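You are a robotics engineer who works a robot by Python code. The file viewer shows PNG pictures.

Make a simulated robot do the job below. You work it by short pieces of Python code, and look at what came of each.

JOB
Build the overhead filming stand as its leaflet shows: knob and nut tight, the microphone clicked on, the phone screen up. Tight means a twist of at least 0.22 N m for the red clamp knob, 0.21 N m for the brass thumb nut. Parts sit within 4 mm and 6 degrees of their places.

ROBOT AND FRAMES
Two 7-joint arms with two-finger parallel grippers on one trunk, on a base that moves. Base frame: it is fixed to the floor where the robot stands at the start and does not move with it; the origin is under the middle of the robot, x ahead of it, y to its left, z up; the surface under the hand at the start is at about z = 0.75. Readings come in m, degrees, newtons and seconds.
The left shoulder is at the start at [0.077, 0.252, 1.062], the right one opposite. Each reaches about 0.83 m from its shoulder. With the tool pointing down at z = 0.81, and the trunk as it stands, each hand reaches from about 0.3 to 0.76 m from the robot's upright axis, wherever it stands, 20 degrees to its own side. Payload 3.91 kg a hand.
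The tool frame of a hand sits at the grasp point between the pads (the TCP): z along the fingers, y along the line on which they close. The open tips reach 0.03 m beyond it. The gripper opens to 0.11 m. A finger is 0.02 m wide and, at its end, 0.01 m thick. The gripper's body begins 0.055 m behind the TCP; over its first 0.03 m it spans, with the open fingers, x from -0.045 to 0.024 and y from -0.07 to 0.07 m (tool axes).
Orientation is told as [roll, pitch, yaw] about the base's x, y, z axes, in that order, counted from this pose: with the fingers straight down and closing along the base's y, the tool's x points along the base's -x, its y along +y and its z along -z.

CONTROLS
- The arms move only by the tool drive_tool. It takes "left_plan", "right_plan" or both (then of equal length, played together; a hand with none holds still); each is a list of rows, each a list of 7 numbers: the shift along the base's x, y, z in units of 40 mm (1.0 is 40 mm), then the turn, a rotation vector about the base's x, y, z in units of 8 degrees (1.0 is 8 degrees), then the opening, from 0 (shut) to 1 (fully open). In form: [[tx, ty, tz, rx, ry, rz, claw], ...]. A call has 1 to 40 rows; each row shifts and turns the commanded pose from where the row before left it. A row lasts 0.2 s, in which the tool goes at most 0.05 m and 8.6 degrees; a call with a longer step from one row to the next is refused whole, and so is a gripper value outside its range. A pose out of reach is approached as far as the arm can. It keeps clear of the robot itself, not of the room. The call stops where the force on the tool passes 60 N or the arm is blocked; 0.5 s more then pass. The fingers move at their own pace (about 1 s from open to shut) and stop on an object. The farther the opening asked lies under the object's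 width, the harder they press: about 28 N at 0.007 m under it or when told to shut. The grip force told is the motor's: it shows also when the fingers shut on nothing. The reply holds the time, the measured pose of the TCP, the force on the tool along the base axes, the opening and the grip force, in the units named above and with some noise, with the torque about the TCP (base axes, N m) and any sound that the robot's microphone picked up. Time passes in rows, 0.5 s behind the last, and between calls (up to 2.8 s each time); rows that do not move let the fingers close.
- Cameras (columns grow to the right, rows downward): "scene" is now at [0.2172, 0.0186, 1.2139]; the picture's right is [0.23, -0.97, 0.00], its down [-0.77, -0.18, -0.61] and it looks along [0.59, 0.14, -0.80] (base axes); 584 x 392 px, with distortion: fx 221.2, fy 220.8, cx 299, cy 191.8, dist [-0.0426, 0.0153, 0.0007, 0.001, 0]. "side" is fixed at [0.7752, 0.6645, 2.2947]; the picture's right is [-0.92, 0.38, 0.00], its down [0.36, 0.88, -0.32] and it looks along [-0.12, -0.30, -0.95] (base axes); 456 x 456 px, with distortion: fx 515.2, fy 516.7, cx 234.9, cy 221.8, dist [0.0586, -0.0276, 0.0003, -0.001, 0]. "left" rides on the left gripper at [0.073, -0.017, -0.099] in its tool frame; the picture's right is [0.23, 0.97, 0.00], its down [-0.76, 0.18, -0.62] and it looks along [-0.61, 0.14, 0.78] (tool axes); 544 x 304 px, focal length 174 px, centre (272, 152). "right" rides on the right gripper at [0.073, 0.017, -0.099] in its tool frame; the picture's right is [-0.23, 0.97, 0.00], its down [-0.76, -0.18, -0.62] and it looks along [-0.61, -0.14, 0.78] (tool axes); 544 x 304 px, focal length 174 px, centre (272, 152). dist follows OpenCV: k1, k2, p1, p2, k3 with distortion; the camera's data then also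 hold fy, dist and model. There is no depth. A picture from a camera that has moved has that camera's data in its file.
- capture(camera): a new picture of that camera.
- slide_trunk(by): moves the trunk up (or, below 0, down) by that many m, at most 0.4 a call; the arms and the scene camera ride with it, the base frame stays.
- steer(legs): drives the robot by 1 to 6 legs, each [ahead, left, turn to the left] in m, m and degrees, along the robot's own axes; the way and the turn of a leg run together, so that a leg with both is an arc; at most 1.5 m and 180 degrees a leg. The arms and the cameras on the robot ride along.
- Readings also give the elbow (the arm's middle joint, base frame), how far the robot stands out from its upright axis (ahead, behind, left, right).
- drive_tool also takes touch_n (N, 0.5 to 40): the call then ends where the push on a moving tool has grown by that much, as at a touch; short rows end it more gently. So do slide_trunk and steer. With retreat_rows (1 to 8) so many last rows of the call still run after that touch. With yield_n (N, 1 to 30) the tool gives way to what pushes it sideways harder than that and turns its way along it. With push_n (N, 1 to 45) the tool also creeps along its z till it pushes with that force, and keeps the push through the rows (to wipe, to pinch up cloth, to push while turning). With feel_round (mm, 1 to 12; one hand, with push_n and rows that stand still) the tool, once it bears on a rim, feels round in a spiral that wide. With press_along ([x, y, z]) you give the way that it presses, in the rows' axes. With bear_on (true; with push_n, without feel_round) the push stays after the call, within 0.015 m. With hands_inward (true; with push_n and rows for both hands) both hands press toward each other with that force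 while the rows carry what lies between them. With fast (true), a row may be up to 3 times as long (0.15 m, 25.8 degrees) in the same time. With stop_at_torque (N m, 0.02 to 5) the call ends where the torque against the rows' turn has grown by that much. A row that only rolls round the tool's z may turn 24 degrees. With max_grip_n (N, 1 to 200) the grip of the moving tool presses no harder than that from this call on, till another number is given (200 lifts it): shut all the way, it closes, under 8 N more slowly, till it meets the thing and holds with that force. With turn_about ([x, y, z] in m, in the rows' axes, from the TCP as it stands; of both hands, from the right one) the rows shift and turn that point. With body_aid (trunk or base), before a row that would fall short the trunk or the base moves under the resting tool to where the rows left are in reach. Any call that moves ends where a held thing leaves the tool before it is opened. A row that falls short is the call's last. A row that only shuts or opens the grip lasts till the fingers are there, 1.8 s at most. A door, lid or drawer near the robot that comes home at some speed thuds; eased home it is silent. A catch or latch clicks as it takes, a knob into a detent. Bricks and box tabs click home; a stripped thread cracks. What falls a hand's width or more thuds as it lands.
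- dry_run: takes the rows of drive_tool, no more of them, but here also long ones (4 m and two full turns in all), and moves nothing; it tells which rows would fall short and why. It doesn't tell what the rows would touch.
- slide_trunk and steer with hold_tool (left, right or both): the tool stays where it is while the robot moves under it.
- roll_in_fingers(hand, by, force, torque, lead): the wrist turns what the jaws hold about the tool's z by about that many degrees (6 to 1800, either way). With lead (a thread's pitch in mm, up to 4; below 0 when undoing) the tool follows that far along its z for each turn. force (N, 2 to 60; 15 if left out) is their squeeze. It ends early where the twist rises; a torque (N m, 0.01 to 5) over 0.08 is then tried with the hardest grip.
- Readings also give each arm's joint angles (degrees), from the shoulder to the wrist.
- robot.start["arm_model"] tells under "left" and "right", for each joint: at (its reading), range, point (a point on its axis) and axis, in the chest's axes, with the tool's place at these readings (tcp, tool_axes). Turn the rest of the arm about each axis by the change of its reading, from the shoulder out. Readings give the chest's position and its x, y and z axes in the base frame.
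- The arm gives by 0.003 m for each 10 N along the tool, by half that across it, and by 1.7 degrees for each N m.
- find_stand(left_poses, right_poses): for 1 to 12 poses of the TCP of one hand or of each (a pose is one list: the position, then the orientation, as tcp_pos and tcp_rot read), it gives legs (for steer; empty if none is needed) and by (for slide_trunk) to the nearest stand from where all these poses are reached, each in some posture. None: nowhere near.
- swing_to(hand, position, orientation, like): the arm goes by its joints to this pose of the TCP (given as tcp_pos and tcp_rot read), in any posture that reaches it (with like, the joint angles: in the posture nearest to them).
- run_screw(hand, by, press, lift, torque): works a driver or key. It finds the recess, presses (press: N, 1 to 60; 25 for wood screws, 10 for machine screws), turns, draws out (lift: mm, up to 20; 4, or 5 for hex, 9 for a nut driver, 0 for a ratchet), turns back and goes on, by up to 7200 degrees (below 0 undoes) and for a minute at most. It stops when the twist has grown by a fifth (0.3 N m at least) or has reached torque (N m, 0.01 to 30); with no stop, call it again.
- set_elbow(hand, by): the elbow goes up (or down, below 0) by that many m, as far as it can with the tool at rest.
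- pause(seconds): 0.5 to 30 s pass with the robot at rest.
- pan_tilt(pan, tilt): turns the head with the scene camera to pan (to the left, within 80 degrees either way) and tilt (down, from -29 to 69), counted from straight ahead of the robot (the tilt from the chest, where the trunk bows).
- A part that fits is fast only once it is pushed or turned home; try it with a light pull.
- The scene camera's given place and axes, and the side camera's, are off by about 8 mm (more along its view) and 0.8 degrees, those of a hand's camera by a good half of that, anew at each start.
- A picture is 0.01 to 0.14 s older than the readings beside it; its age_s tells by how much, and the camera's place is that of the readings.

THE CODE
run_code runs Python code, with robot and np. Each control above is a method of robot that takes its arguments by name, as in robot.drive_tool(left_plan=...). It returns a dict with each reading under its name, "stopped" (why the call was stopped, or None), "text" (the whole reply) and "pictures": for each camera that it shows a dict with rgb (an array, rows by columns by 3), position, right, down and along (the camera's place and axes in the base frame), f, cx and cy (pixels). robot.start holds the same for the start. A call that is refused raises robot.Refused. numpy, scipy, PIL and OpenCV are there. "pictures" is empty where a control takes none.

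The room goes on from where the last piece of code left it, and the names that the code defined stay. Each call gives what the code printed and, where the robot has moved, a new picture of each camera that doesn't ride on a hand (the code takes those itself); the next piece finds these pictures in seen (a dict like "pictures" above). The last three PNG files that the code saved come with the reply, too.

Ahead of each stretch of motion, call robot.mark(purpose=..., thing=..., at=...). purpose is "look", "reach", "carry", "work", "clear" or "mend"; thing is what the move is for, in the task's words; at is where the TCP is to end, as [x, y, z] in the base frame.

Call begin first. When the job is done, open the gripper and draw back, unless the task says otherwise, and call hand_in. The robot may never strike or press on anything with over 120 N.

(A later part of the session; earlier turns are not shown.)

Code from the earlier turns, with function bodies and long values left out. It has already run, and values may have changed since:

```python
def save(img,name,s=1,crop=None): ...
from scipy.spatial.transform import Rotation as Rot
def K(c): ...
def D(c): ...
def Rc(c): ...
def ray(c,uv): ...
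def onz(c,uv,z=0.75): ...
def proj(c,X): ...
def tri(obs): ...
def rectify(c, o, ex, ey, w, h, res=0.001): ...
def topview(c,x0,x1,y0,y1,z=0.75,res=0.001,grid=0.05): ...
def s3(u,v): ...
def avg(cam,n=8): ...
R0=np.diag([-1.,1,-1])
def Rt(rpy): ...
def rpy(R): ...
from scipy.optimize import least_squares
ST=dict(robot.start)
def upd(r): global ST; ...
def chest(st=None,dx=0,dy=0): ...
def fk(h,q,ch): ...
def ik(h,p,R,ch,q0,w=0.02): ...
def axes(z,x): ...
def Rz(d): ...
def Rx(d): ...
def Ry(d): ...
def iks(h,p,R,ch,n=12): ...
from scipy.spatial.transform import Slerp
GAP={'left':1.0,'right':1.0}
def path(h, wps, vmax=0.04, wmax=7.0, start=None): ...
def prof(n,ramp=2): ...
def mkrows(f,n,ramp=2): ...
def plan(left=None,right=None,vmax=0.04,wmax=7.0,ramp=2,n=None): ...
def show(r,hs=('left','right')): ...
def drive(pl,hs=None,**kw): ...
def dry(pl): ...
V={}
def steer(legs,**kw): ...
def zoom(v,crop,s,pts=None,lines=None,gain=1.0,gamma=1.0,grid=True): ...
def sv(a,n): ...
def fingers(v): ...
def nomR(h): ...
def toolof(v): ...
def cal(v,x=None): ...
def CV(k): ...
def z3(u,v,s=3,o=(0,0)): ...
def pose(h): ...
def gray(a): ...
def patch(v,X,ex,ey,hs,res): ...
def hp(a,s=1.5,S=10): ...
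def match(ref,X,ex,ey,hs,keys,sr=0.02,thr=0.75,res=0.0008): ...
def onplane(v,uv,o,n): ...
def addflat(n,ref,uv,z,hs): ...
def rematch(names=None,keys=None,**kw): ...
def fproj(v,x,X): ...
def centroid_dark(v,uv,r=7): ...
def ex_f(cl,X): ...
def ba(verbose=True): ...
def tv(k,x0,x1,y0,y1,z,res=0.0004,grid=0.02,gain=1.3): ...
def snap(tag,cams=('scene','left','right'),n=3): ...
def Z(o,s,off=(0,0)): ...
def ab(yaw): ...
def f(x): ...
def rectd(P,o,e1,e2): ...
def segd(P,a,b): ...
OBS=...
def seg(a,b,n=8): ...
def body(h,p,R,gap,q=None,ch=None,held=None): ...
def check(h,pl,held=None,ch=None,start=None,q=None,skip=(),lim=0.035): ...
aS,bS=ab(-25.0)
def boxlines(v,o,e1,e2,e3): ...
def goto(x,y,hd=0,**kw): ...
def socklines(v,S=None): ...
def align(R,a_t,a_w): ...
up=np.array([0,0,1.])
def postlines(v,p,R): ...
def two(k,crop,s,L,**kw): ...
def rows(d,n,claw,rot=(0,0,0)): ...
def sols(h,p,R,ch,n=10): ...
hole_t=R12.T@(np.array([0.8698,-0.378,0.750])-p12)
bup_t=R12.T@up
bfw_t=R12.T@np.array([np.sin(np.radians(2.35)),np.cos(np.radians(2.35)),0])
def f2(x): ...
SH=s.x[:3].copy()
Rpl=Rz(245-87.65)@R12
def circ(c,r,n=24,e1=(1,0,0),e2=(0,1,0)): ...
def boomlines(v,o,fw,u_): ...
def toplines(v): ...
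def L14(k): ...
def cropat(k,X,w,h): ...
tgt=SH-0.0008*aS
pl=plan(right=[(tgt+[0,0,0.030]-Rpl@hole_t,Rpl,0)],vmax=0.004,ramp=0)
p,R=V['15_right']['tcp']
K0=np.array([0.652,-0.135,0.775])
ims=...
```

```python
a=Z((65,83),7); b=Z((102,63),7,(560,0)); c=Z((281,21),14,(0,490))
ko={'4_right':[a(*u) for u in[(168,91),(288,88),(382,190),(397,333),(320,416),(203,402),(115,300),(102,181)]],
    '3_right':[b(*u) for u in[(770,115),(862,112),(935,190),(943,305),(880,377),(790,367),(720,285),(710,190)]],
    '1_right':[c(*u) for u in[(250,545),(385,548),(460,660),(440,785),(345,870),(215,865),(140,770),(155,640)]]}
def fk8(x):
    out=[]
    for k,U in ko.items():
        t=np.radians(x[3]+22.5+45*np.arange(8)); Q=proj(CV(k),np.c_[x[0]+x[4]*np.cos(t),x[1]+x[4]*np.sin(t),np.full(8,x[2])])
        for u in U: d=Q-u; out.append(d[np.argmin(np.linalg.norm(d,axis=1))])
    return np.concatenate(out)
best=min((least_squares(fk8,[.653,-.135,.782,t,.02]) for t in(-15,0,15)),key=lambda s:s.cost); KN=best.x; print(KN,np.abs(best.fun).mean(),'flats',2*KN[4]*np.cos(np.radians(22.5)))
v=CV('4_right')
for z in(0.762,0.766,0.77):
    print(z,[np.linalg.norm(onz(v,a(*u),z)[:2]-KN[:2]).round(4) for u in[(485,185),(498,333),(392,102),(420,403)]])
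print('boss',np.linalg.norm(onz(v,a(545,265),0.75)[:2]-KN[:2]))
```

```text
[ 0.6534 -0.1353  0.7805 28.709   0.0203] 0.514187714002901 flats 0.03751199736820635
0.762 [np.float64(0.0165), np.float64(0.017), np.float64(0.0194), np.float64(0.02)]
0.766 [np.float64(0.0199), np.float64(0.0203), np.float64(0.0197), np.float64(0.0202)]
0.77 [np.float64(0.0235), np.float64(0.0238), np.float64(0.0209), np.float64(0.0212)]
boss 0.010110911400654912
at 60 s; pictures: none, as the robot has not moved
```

```python
def tiltR(yaw,tilt): return Rz(yaw)@Ry(tilt)@R0   # wrist leans toward azimuth 'yaw', camera on the opposite side
Rk=tiltR(-106.3,17); print(Rk[:,2],Rk[:,1],rpy(Rk))
Kc=np.array([0.6534,-0.1353,0.773]); Gk=Kc-0.018*Rk[:,2]; print(Gk)
OBS['boom']=lambda P:segd(P,SH+[0,0,.008]-0.1*aS,SH+[0,0,.008]+0.2*aS)-0.016
OBS['pin']=lambda P:segd(P,SH-0.082*aS,SH-0.082*aS+[0,0,.068])-0.005
p,R=pose('right'); bx,by,_=ST['robot x, y, heading']
robot.mark(purpose='clear',thing='boom',at=(p-0.06*R[:,2]).tolist())
GAP['right']=0.55
yaw0=rpy(R)[2]
wr=[(p-0.055*R[:,2],R,0.55),([0.55,0.42,1.11],tiltR(-20,0),0.55),([bx+0.52,by-0.27,1.11],Rk,0.55)]
pl=plan(right=wr,vmax=0.04,wmax=8)
pl['right_plan']=rows([0,0,0.001],1,0.0)+rows([0,0,0],1,0.55)+pl['right_plan']
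dry(pl); pe,Re,qe=check('right',pl)
sh=np.array([0.10-bx,0.02-by,0]); f_,T_=path('right',[(Gk+[-0.008,-0.06,0.11],Rk,.55),(Gk,Rk,.55)],start=(pe+sh,Re))
check('right',{'right_plan':mkrows(f_,int(T_)+6)},None,chest(dx=sh[0],dy=sh[1]),(pe+sh,Re),qe)
r=drive(pl)
snap('16',('scene','left','side'))
sv(zoom(V['16_scene'],(220,60,440,270),5),'a.png')
```

```text
[ 0.0821  0.2806 -0.9563] [ 0.9598 -0.2807  0.    ] [   0.    17.  -106.3]
[ 0.6519 -0.1404  0.7902]
{'right_plan': 28} every row is in reach
right ikerr 0.0 q end [ 162.   51. -106.   92.  -56.   90.  -32.] elbow [ 0.32 -0.    1.2 ] near {('fing', 'post'): (-0.006, 0), ('fing', 'boom'): (-0.01, 0)}
right ikerr 0.0 q end [ 131.   38. -118.   97.  -79.   50.  -20.] elbow [ 0.46 -0.41  1.09] near {('fing', 'table'): (0.008, 13), ('fore', 'piggy'): (0.029, 13), ('body', 'piggy'): (0.034, 13), ('body', 'mic'): (0.029, 13)}
t 65.8 stopped: None base [0.0578, 0.4929, 0.2] trunk [-0.326, 0.188]
  right [0.5773, 0.2228, 1.1097] [-0.3, 17.4, -106.5] F [0.2, 0.4, 0.2] T [0.02, -0.05, 0.0] gap 0.0607 0.0 q [154.4, 52.7, -95.8, 92.1, -60.1, 94.1, -29.6] el [0.3321, -0.0031, 1.1814]
  + right joints allow a turn about the tool's z of : [200.0, -140.0]
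at 66 s; pictures: scene, side, a.png
```

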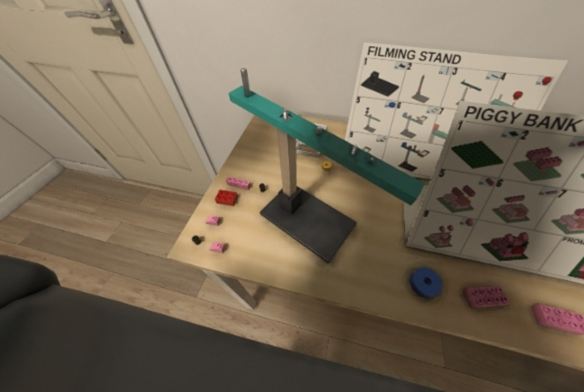

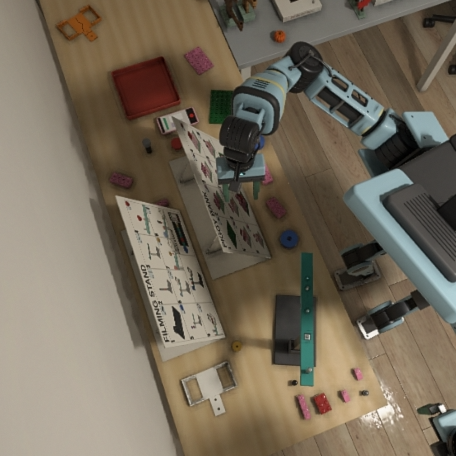

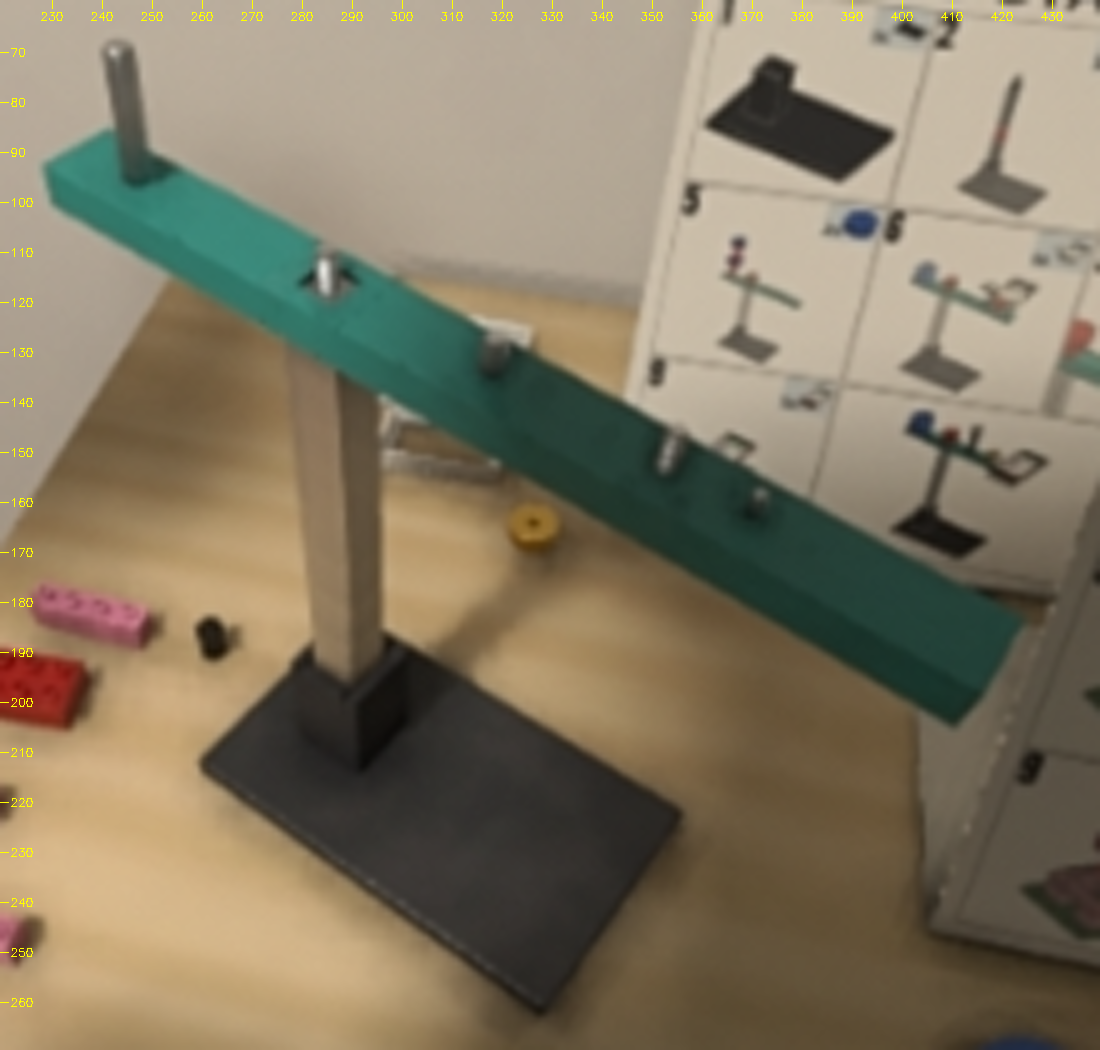

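```python
robot.mark(purpose='reach',thing='red clamp knob',at=Gk.tolist())
r=goto(0.10,0.0)
snap('17',('scene','left','right'))
pl=plan(right=[(Gk+[-0.012,-0.065,0.13],Rk,.55),(Gk-0.045*Rk[:,2]+[0,-0.006,0],Rk,.55)],vmax=0.035); dry(pl); check('right',pl)
r=drive(pl)
snap('18',('right',))
def octl(v,c,zt,yaw,r=0.0203,h=0.0145):
    t=np.radians(yaw+22.5+45*np.arange(9)); T=np.c_[c[0]+r*np.cos(t),c[1]+r*np.sin(t),np.full(9,zt)]
    return [proj(v,T),proj(v,T-[0,0,h])]
print(V['18_right']['tcp'][0])
sv(two('18_right',cropat('18_right',Kc,130,110),6,octl(CV('18_right'),KN,KN[2],KN[3]),gamma=.7),'a.png')
save(V['17_left'],'b.png',3,(0,0,544,220))
```

```text
t 70.9 stopped: None base [0.1026, 0.0045, 0.3] trunk [-0.327, 0.188]
  left [0.4668, 0.3973, 1.1896] [0.0, 0.0, 0.2] F [0.1, -0.5, -0.6] T [0.03, -0.01, 0.01] gap 0.1098 0.0 q [31.3, 125.7, 32.2, 101.9, 133.4, -106.9, 29.6] el [0.2057, 0.5203, 1.2707]
  right [0.6188, -0.2661, 1.1087] [-0.3, 17.4, -106.4] F [-1.4, 0.4, 0.7] T [-0.01, 0.0, 0.03] gap 0.0607 0.1 q [154.4, 52.8, -95.8, 92.4, -60.1, 94.0, -29.6] el [0.3713, -0.4918, 1.1795]
{'right_plan': 11} every row is in reach
right ikerr 0.0 q end [ 129.   42. -108.  100.  -82.   60.  -19.] elbow [ 0.45 -0.45  1.09] near {('cam', 'piggy'): (0.031, 9)}
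t 73.4 stopped: None base [0.1026, 0.0044, 0.3] trunk [-0.327, 0.188]
  right [0.647, -0.1604, 0.8334] [0.0, 16.7, -106.3] F [0.8, -0.4, 0.3] T [0.0, 0.01, 0.02] gap 0.0607 0.1 q [130.3, 42.4, -108.4, 100.9, -81.2, 60.2, -18.4] el [0.4445, -0.4495, 1.0883]
  + right joints allow a turn about the tool's z of : [190.0, -150.0]
[ 0.6473 -0.1597  0.8335]
at 73 s; pictures: scene, side, a.png, b.png
```

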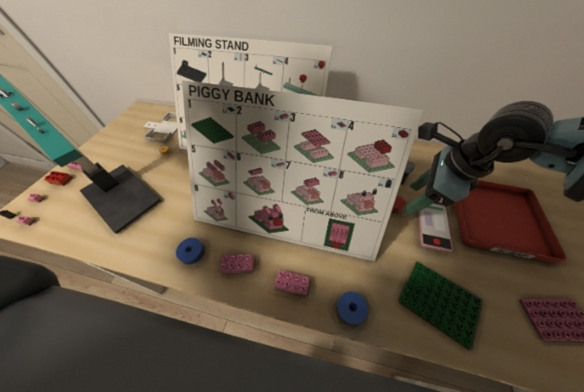

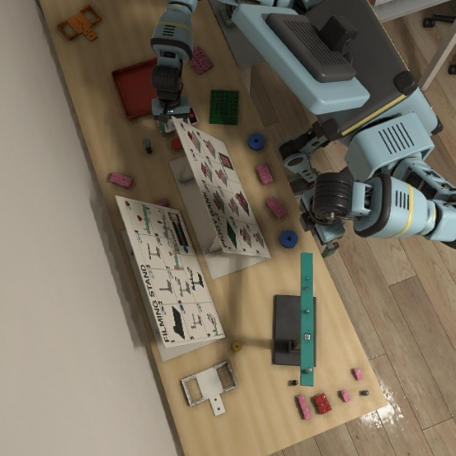

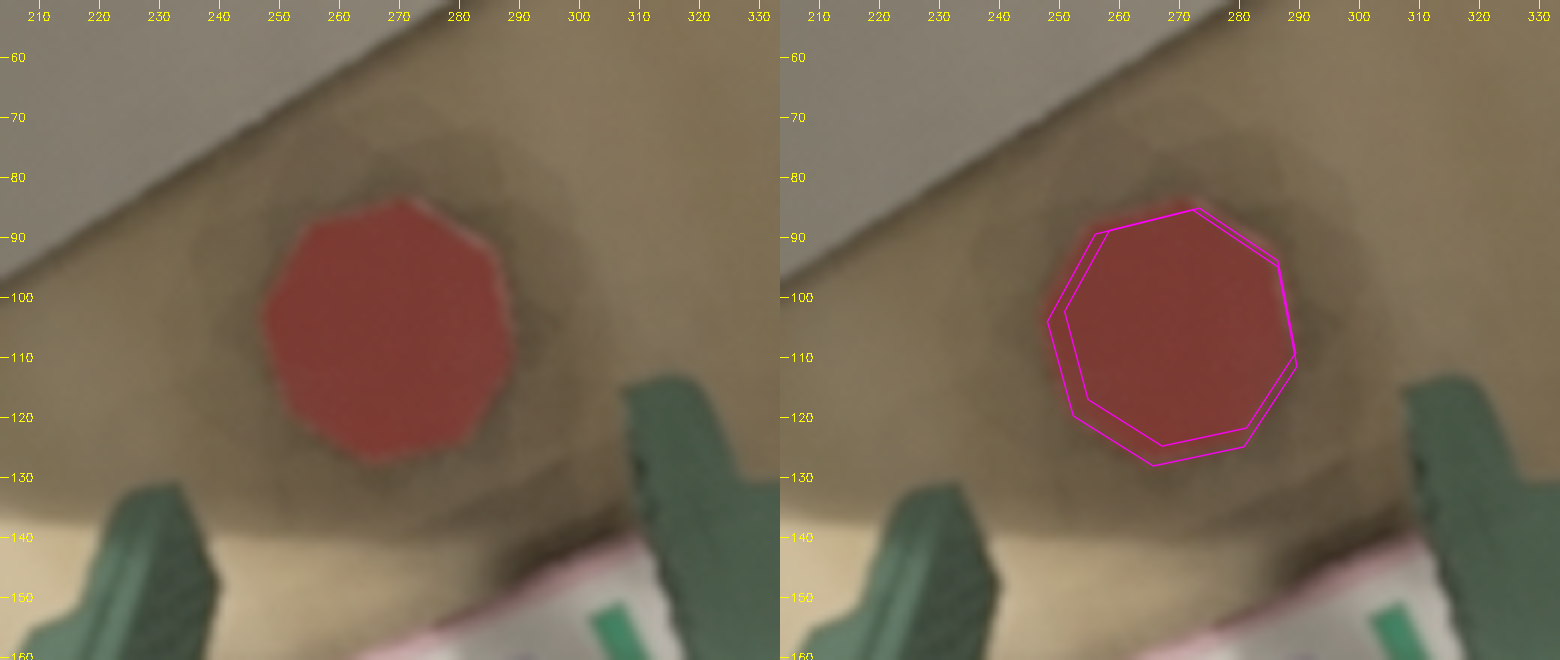

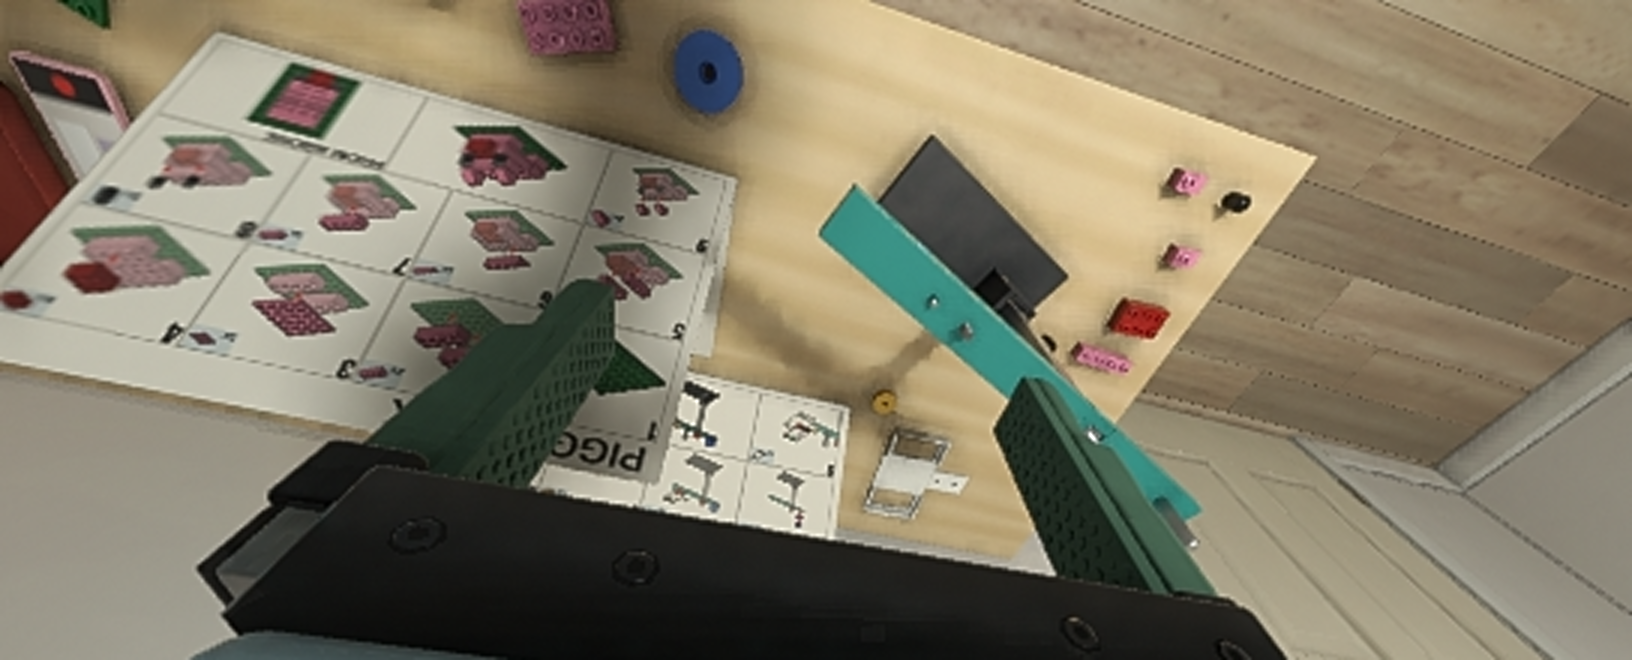

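```python
Kc=np.array([0.6528,-0.1343,0.773]); Gk=Kc-0.018*Rk[:,2]
pl=plan(right=[(Gk,Rk,0.55)],vmax=0.02,ramp=1)
pl['right_plan']+=[[0,0,0,0,0,0,0.0]]
r=drive(pl)
snap('19',('right',)); p,R=V['19_right']['tcp']; print(p,rpy(R))
sv(two('19_right',cropat('19_right',Kc,130,110),6,octl(CV('19_right'),Kc,KN[2],KN[3]),gamma=.7),'a.png')
```

```text
t 75.6 stopped: None base [0.1026, 0.0044, 0.3] trunk [-0.322, 0.192]
  right [0.6522, -0.1403, 0.7906] [0.1, 17.3, -106.3] F [0.3, -0.6, -0.4] T [-0.01, -0.01, 0.0] gap 0.04 28.0 q [125.3, 38.4, -109.1, 97.6, -84.9, 55.8, -16.9] el [0.4595, -0.4276, 1.0626]
  + right joints allow a turn about the tool's z of : [190.0, -150.0]
[ 0.6521 -0.1387  0.7903] [   0.0937   17.4395 -106.3064]
at 76 s; pictures: scene, side, a.png
```

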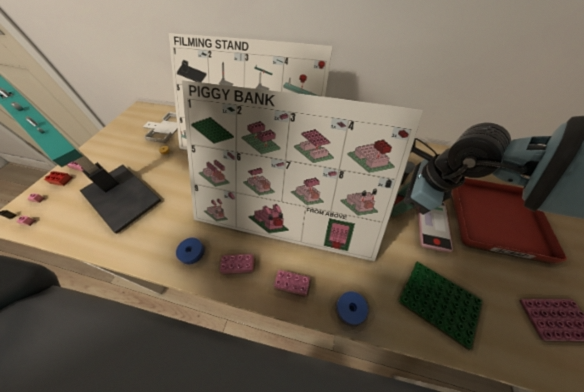

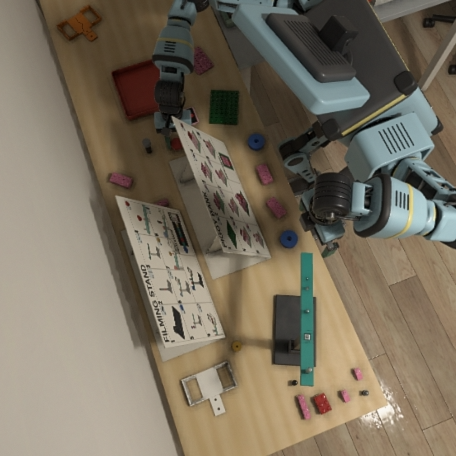

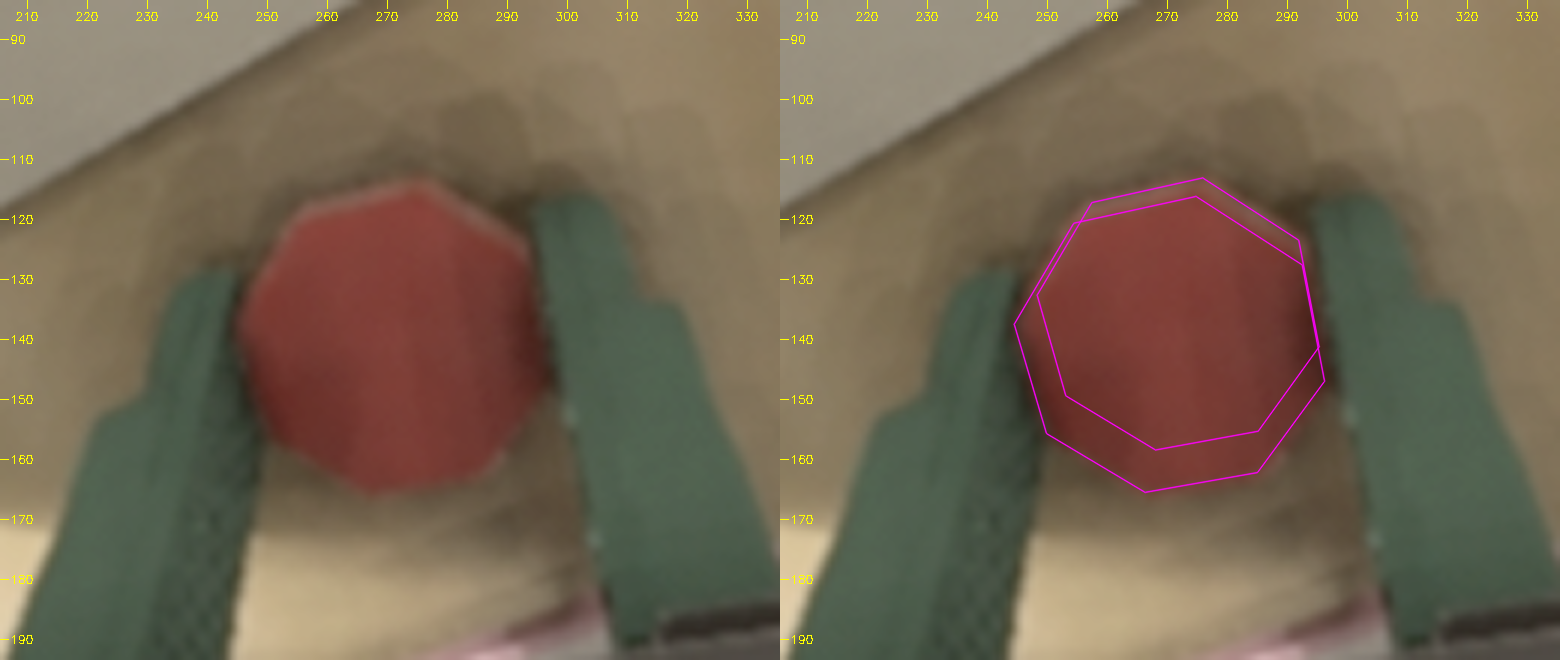

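```python
p19,R19=V['19_right']['tcp']
kb_t=R19.T@(np.array([0.6531,-0.1343,0.750])-p19); kup_t=R19.T@up; print(kb_t,kup_t)
heldk=(np.array([kb_t+0.02*kup_t]),0.02)
pl=plan(right=[(p19+[-0.004,-0.02,0.045],R19,0),(p19+[-0.015,-0.085,0.16],R19,0),([0.60,-0.24,1.12],Rz(56)@R19,0)],vmax=0.04); dry(pl); pe,Re,qe=check('right',pl,heldk)
robot.mark(purpose='carry',thing='red clamp knob',at=[0.558,0.597,1.065])
r=drive(pl)
snap('20',('right',))
p,R=V['20_right']['tcp']
a=Z((220,60),5)
for n,o in dict(frontN=[('17_left',z3(855,184)),('16_scene',a(975,690))],frontF=[('17_left',z3(820,234)),('16_scene',a(1025,622))],backN=[('17_left',z3(1201,511)),('16_scene',a(45,165))],pin=[('17_left',z3(1193,543)),('16_scene',a(118,48))],stud=[('17_left',z3(1099,438)),('16_scene',a(330,250))]).items():
    X,e=tri([(CV(k),u) for k,u in o]); print(n,X,'a,b,z',np.array([(X-SH)@aS,(X-SH)@bS,X[2]]),e)
sv(np.hstack([zoom(V[k],(220,100,320,180),6,gamma=.7) for k in('19_right','20_right')]),'a.png')
```

```text
[-0.0078 -0.0004  0.0398] [ 0.2997  0.0016 -0.954 ]
{'right_plan': 15} every row is in reach
right ikerr 0.0 q end [150.  44. -89.  83. -53. 110. -80.] elbow [ 0.41 -0.46  1.18] near {('fing', 'table'): (0.02, 0), ('body', 'piggy'): (0.033, 0), ('fore', 'piggy'): (0.033, 0), ('held', 'table'): (0.012, 0), ('cam', 'piggy'): (0.031, 2)}
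t 79.1 stopped: None base [0.1026, 0.0044, 0.3] trunk [-0.322, 0.192]
  right [0.599, -0.2414, 1.1203] [0.5, 17.5, -50.2] F [0.4, 0.0, -0.6] T [-0.01, 0.01, 0.01] gap 0.04 27.9 q [149.9, 44.4, -89.0, 83.4, -53.5, 109.5, -80.3] el [0.4104, -0.4557, 1.1783]
  + right joints allow a turn about the tool's z of : [260.0, -90.0]
frontN [0.4506 0.4129 1.0025] a,b,z [ 0.2154 -0.0174  1.0025] [array([0.6, 1.1]), array([1.1, 1.1])]
frontF [0.4764 0.4001 1.0027] a,b,z [0.2161 0.0114 1.0027] [array([-0.1, -0.1]), array([-0.1, -0.2])]
backN [0.5883 0.7042 1.0257] a,b,z [-0.1067 -0.0158  1.0257] [array([-0.2, -0.2]), array([-0.2, -0.3])]
pin [0.5836 0.6673 1.068 ] a,b,z [-0.0713 -0.0044  1.068 ] [array([-0., -0.]), array([-0. , -0.1])]
stud [0.5444 0.5937 1.0343] a,b,z [ 0.0119 -0.0088  1.0343] [array([0.6, 0.6]), array([0.6, 0.9])]
at 79 s; pictures: scene, side, a.png
```

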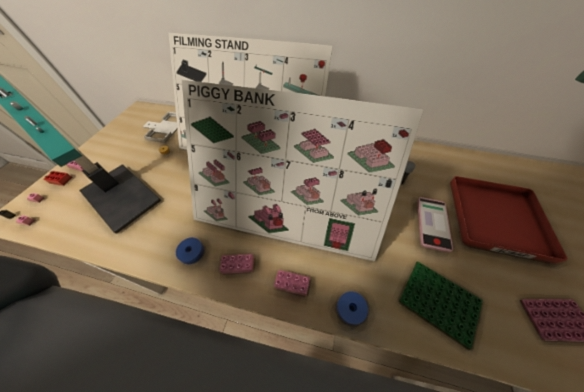

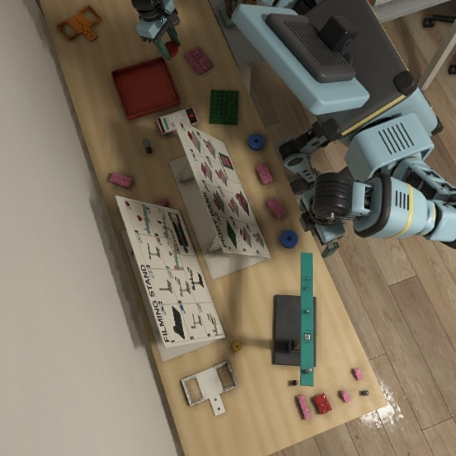

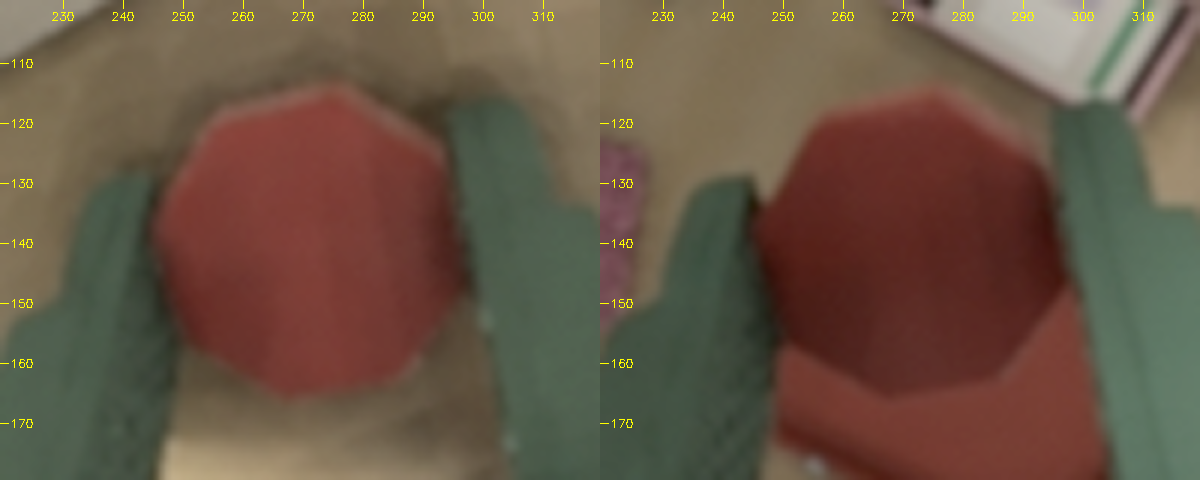

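```python
r=goto(0.06,0.53)
snap('21',('scene','left','side'))
RL=Rz(65+180)@Ry(-55)@R0; print(RL[:,2],RL[:,0],RL[:,1])
tipL=SH-0.088*aS-0.001*bS; tipL[2]=1.0135
GL=tipL-0.029*RL[:,2]; print(GL)
pL,RL0=pose('left')
pl=plan(left=[([0.60,0.87,1.13],Slerp([0,1],Rot.from_matrix([RL0,RL]))(0.8).as_matrix(),0.6),(GL-0.06*RL[:,2],RL,0.55)],vmax=0.035,wmax=7.5); dry(pl); pe,Re,qe=check('left',pl)
f_,T_=path('left',[(GL,RL,.55)],start=(pe,Re)); check('left',{'left_plan':mkrows(f_,4)},None,None,(pe,Re),qe)
# right arm over the stud: can it make the first stroke?
ch=chest(); q=np.array(ST['right_joint angles'])
Rk0=align(Rz(56)@R19,kup_t,up)
for d in(0,-45,-90,-135,-180):
    R=Rz(d)@Rk0; p=SH+[0,0,0.025]-R@kb_t; q,e=ik('right',p,R,ch,q); print(d,p,q.round(0),round(e,1),fk('right',q,ch)[2][3].round(2))
for d in(30,-60,-150,-240):
    R=Rt([0,0,d]); p=SH+[0,0,0.06]; q,e=ik('right',p,R,ch,np.r_[q[:6],-d-100]); print('v',d,p,q.round(0),round(e,1),fk('right',q,ch)[2][3].round(2))
```

```text
t 84.4 stopped: None base [0.0615, 0.5298, -0.0] trunk [-0.321, 0.193]
  left [0.4278, 0.9193, 1.1896] [0.0, 0.0, 0.2] F [-0.3, 0.4, -1.0] T [0.01, -0.01, -0.03] gap 0.1098 0.1 q [31.7, 126.1, 32.5, 101.1, 133.7, -107.5, 29.3] el [0.1675, 1.0385, 1.2651]
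  right [0.5598, 0.2794, 1.1199] [0.4, 17.4, -50.4] F [-0.4, 1.6, -0.5] T [0.02, 0.0, -0.01] gap 0.04 28.2 q [149.9, 44.4, -89.0, 83.5, -53.5, 109.5, -80.2] el [0.3712, 0.0649, 1.1797]
[-0.3462 -0.7424 -0.5736] [ 0.2424  0.5198 -0.8192] [ 0.9063 -0.4226  0.    ]
[0.6038 0.7025 1.0301]
{'left_plan': 20} every row is in reach
left ikerr 0.0 q end [-36. 140.  71.  64. 162. -94. -90.] elbow [0.39 0.97 1.15] near {}
left ikerr 0.0 q end [-37. 138.  70.  76. 161. -83. -88.] elbow [0.39 0.98 1.14] near {('fing', 'boom'): (0.011, 3), ('fing', 'pin'): (0.022, 3)}
0 [0.5606 0.5975 1.0651] [145.   3. -90.  67. -54.  91. -62.] 0.0 [0.45 0.29 1.19]
-45 [0.5573 0.5963 1.0651] [153.   8. -98.  82. -56.  75. -14.] 0.0 [0.43 0.26 1.22]
-90 [0.5542 0.5977 1.0651] [ 164.    5. -109.   87.  -57.   67.   35.] 0.0 [0.4  0.28 1.27]
-135 [0.5529 0.6009 1.0651] [ 168.   -3. -112.   82.  -58.   75.   81.] 0.0 [0.38 0.32 1.29]
-180 [0.5543 0.6041 1.0651] [ 168.  -13. -117.   68.  -50.   88.  117.] 0.0 [0.37 0.38 1.28]
v 30 [0.5575 0.6008 1.0597] [ 161.   -5. -111.   69.  -46.   85. -146.] 0.0 [0.41 0.33 1.25]
v -60 [0.5575 0.6008 1.0597] [ 159.   -4. -108.   69.  -49.   87.  -54.] 0.0 [0.41 0.33 1.25]
v -150 [0.5575 0.6008 1.0597] [ 158.   -4. -106.   68.  -51.   88.   37.] 0.0 [0.41 0.33 1.24]
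v -240 [0.5575 0.6008 1.0597] [ 156.   -4. -104.   69.  -53.   89.  128.] 0.0 [0.42 0.33 1.24]
at 84 s; pictures: scene, side
```

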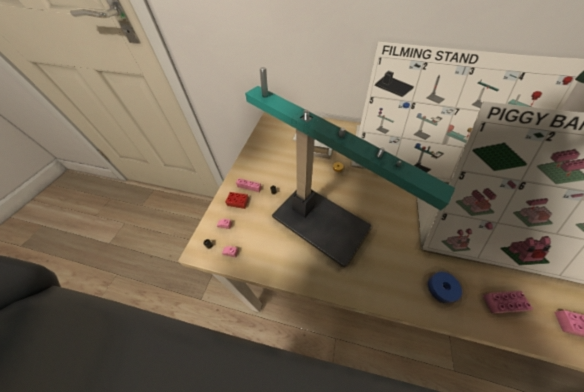

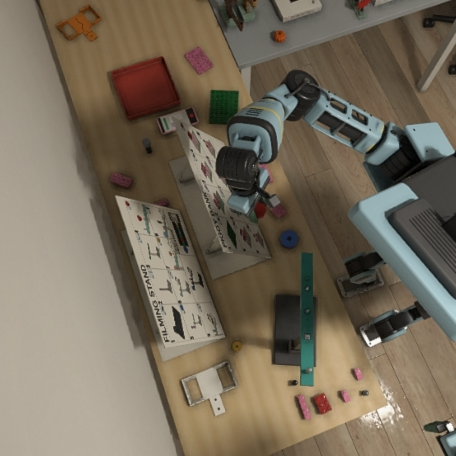

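```python
Gh=SH+[0,0,0.05]-Rk0@kb_t
wr=[(Gh+[-0.003,-0.05,0.02],Rk0,0),(Gh,Rk0,0)]
plr=plan(right=wr,vmax=0.035)
ext=plr['right_plan']+rows([0,0,-0.025],1,0)+rows([0,0,0],18,0,(0,0,-150))
dry({'right_plan':ext})
pl2=plan(left=[([0.60,0.87,1.13],Slerp([0,1],Rot.from_matrix([RL0,RL]))(0.8).as_matrix(),0.6),(GL-0.06*RL[:,2],RL,0.55)],right=wr,vmax=0.035,wmax=7.5); dry(pl2); check('right',pl2,heldk)
```

```text
{'right_plan': 31} every row is in reach
{'left_plan': 20, 'right_plan': 20} every row is in reach
right ikerr 0.0 q end [147.   2. -90.  64. -52.  94. -63.] elbow [0.44 0.3  1.2 ] near {('fing', 'post'): (0.025, 19), ('held', 'post'): (0.014, 19), ('held', 'boom'): (0.026, 19), ('fing', 'boom'): (0.035, 19)}
at 84 s; pictures: scene, side
```

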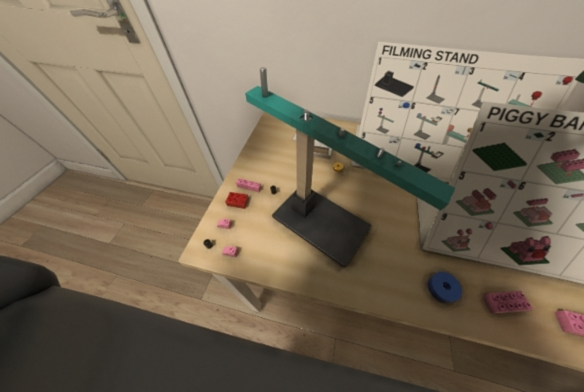

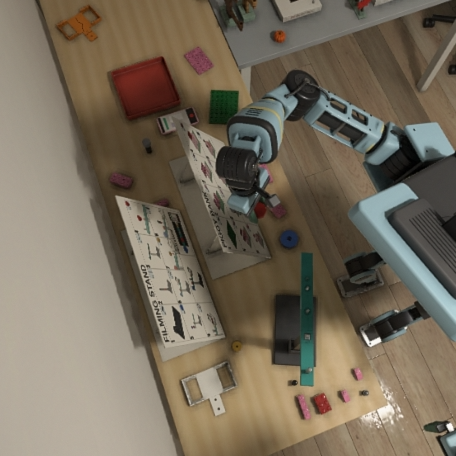

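```python
robot.mark(purpose='carry',thing='red clamp knob (left hand comes to steady the boom)',at=Gh.tolist())
r=drive(pl2)
snap('22',('scene','left','right','side'))
pR,RR=V['22_right']['tcp']; print(pR+RR@kb_t,RR@kup_t, V['22_left']['tcp'][0])
def droop(deg,off=(0,0,0)):
    Rd=Rot.from_rotvec(np.cross(up,aS)*np.radians(deg)).as_matrix(); return SH+np.array(off),Rd@aS,Rd@up
def knobl(v,c,u_):
    e1=np.cross(u_,[1,0,0]);e1/=np.linalg.norm(e1);e2=np.cross(u_,e1)
    return [proj(v,circ(c+u_*h,r,24,e1,e2)) for h,r in((0,.01),(.016,.02),(.0305,.02))]
def L22(k):
    v=CV(k); return boomlines(v,*droop(4.1,0.002*aS+[0,0,.002]))+[proj(v,circ(SH+[0,0,.0272],.004))]+boxlines(v,SH,aS*.011,bS*.011,-up*.04)+knobl(v,pR+RR@kb_t,RR@kup_t)
sv(np.vstack([two('22_left',(200,30,340,200),5,L22('22_left'),gamma=.7)]),'a.png')
sv(np.vstack([two('22_scene',(235,50,335,140),8,L22('22_scene'),gamma=.7)]),'b.png')
```

```text
t 88.9 stopped: None base [0.0615, 0.5299, -0.0] trunk [-0.321, 0.193]
  left [0.6252, 0.7468, 1.0635] [0.0, -55.3, -114.9] F [0.2, 0.4, 0.3] T [0.0, 0.0, 0.05] gap 0.0607 0.1 q [-41.7, 138.5, 82.4, 64.5, 155.0, -96.0, -85.0] el [0.3983, 0.9775, 1.1272]
  right [0.5612, 0.5947, 1.09] [0.4, 17.4, -50.4] F [-0.8, 0.0, -0.2] T [0.01, 0.0, 0.03] gap 0.04 28.0 q [147.5, 2.1, -89.8, 64.4, -52.2, 93.5, -62.9] el [0.4429, 0.2938, 1.1985]
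  + left joints allow a turn about the tool's z of : [100.0, -260.0]
  + right joints allow a turn about the tool's z of : [210.0, -110.0]
[0.5575 0.6001 1.0505] [-0.0044 -0.0018  1.    ] [0.625  0.7461 1.0632]
at 89 s; pictures: scene, side, a.png, b.png
```

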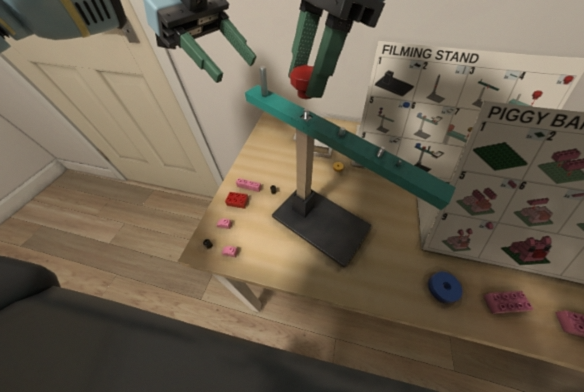

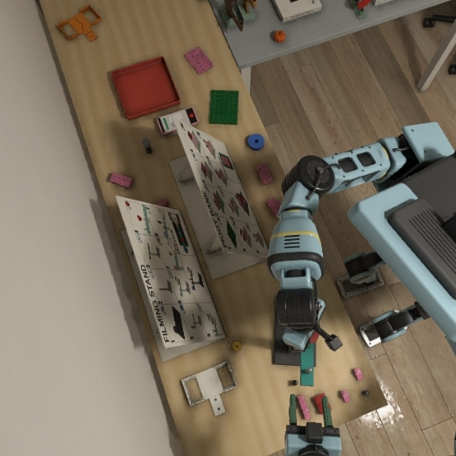

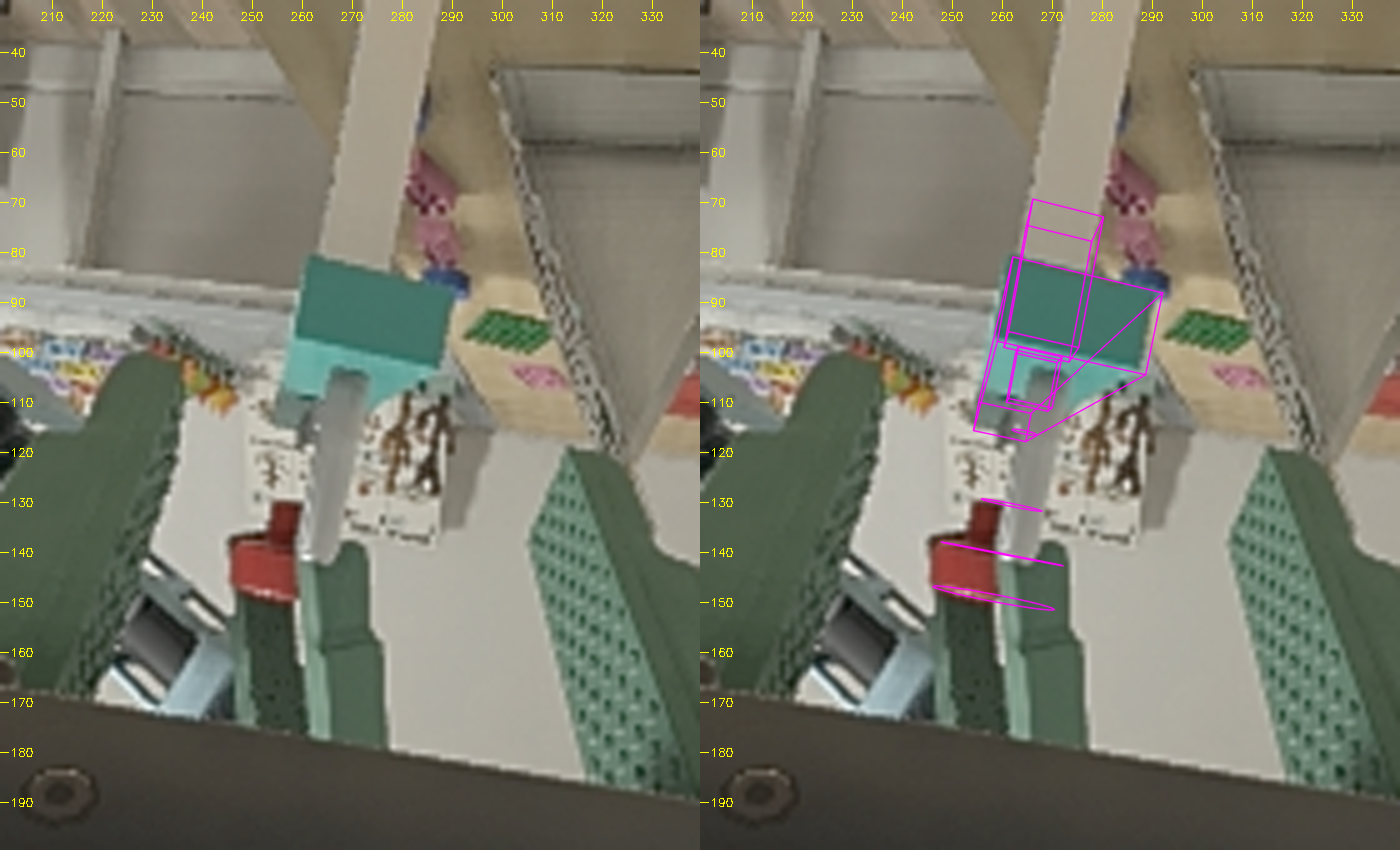

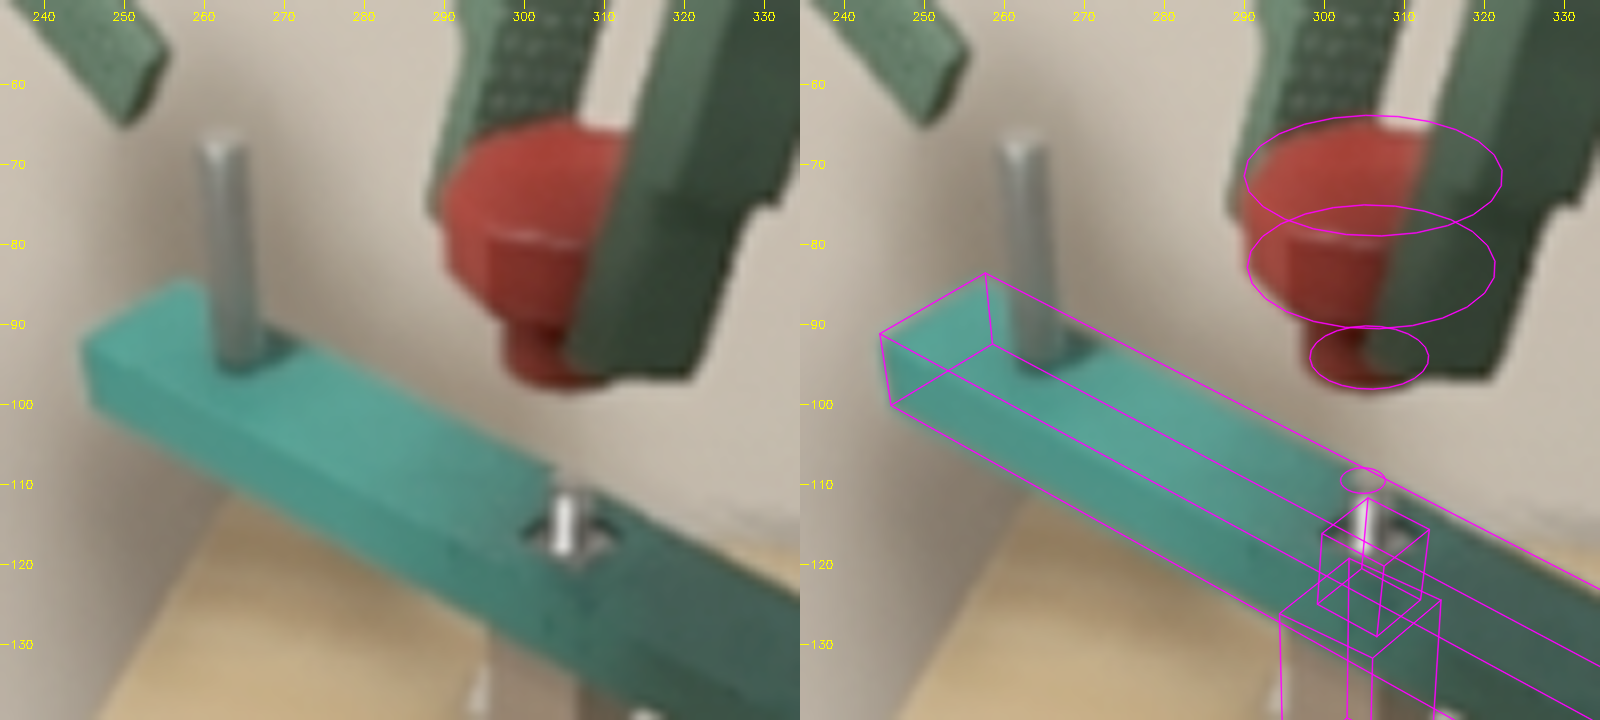

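```python
GL=SH-0.088*aS-0.0008*bS; GL[2]=1.0135; GL=GL-0.029*RL[:,2]
robot.mark(purpose='reach',thing='boom (steady it level)',at=GL.tolist())
pl=plan(left=[(GL,RL,0.55)],vmax=0.02,ramp=1); pl['left_plan']+=rows([0,0,0],1,0.0)
r=drive(pl)
pL,RLm=pose('left'); print(pL,rpy(RLm))
Rd=Rot.from_rotvec(np.cross(up,aS)*np.radians(-4.0)).as_matrix(); piv=SH+0.011*aS
robot.mark(purpose='work',thing='boom (hold it level)',at=(piv+Rd@(pL-piv)).tolist())
pl=plan(left=[(piv+Rd@(pL-piv),Rd@RLm,0)],n=3,ramp=1); pl['left_plan']+=rows([0,0,0],2,0.0)
r=drive(pl)
snap('23',('scene','left','right','side'))
def L23(k):
    v=CV(k); return boomlines(v,*droop(0))+[proj(v,circ(SH+[0,0,.0272],.004))]
sv(zoom(V['23_scene'],(235,50,475,220),6,lines=L23('23_scene'),gamma=.7),'b.png')
```

```text
t 90.8 stopped: None base [0.0615, 0.5299, -0.0] trunk [-0.321, 0.193]
  left [0.6033, 0.7012, 1.0313] [-0.5, -54.8, -114.6] F [0.3, -0.4, -1.0] T [0.0, 0.0, -0.02] gap 0.0295 27.9 q [-43.4, 137.2, 81.4, 76.1, 154.0, -86.0, -82.5] el [0.3981, 0.9845, 1.1186]
  + left joints allow a turn about the tool's z of : [100.0, -260.0]
[0.6042 0.7031 1.0325] [  -0.4793  -54.776  -114.7513]
t 91.9 stopped: None base [0.0615, 0.5299, -0.0] trunk [-0.321, 0.193]
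  left [0.6045, 0.7053, 1.0247] [-0.4, -58.5, -115.0] F [0.5, -0.6, 0.6] T [0.12, -0.02, 0.02] gap 0.0294 27.9 q [-45.9, 136.8, 82.1, 75.0, 156.3, -86.2, -84.8] el [0.3973, 0.9857, 1.1096]
  + left_mean force : [0.06, 0.27, -0.05]
  + right_mean force : [0.31, 0.02, 0.1]
  + left joints allow a turn about the tool's z of : [100.0, -260.0]
at 92 s; pictures: scene, side, b.png
```

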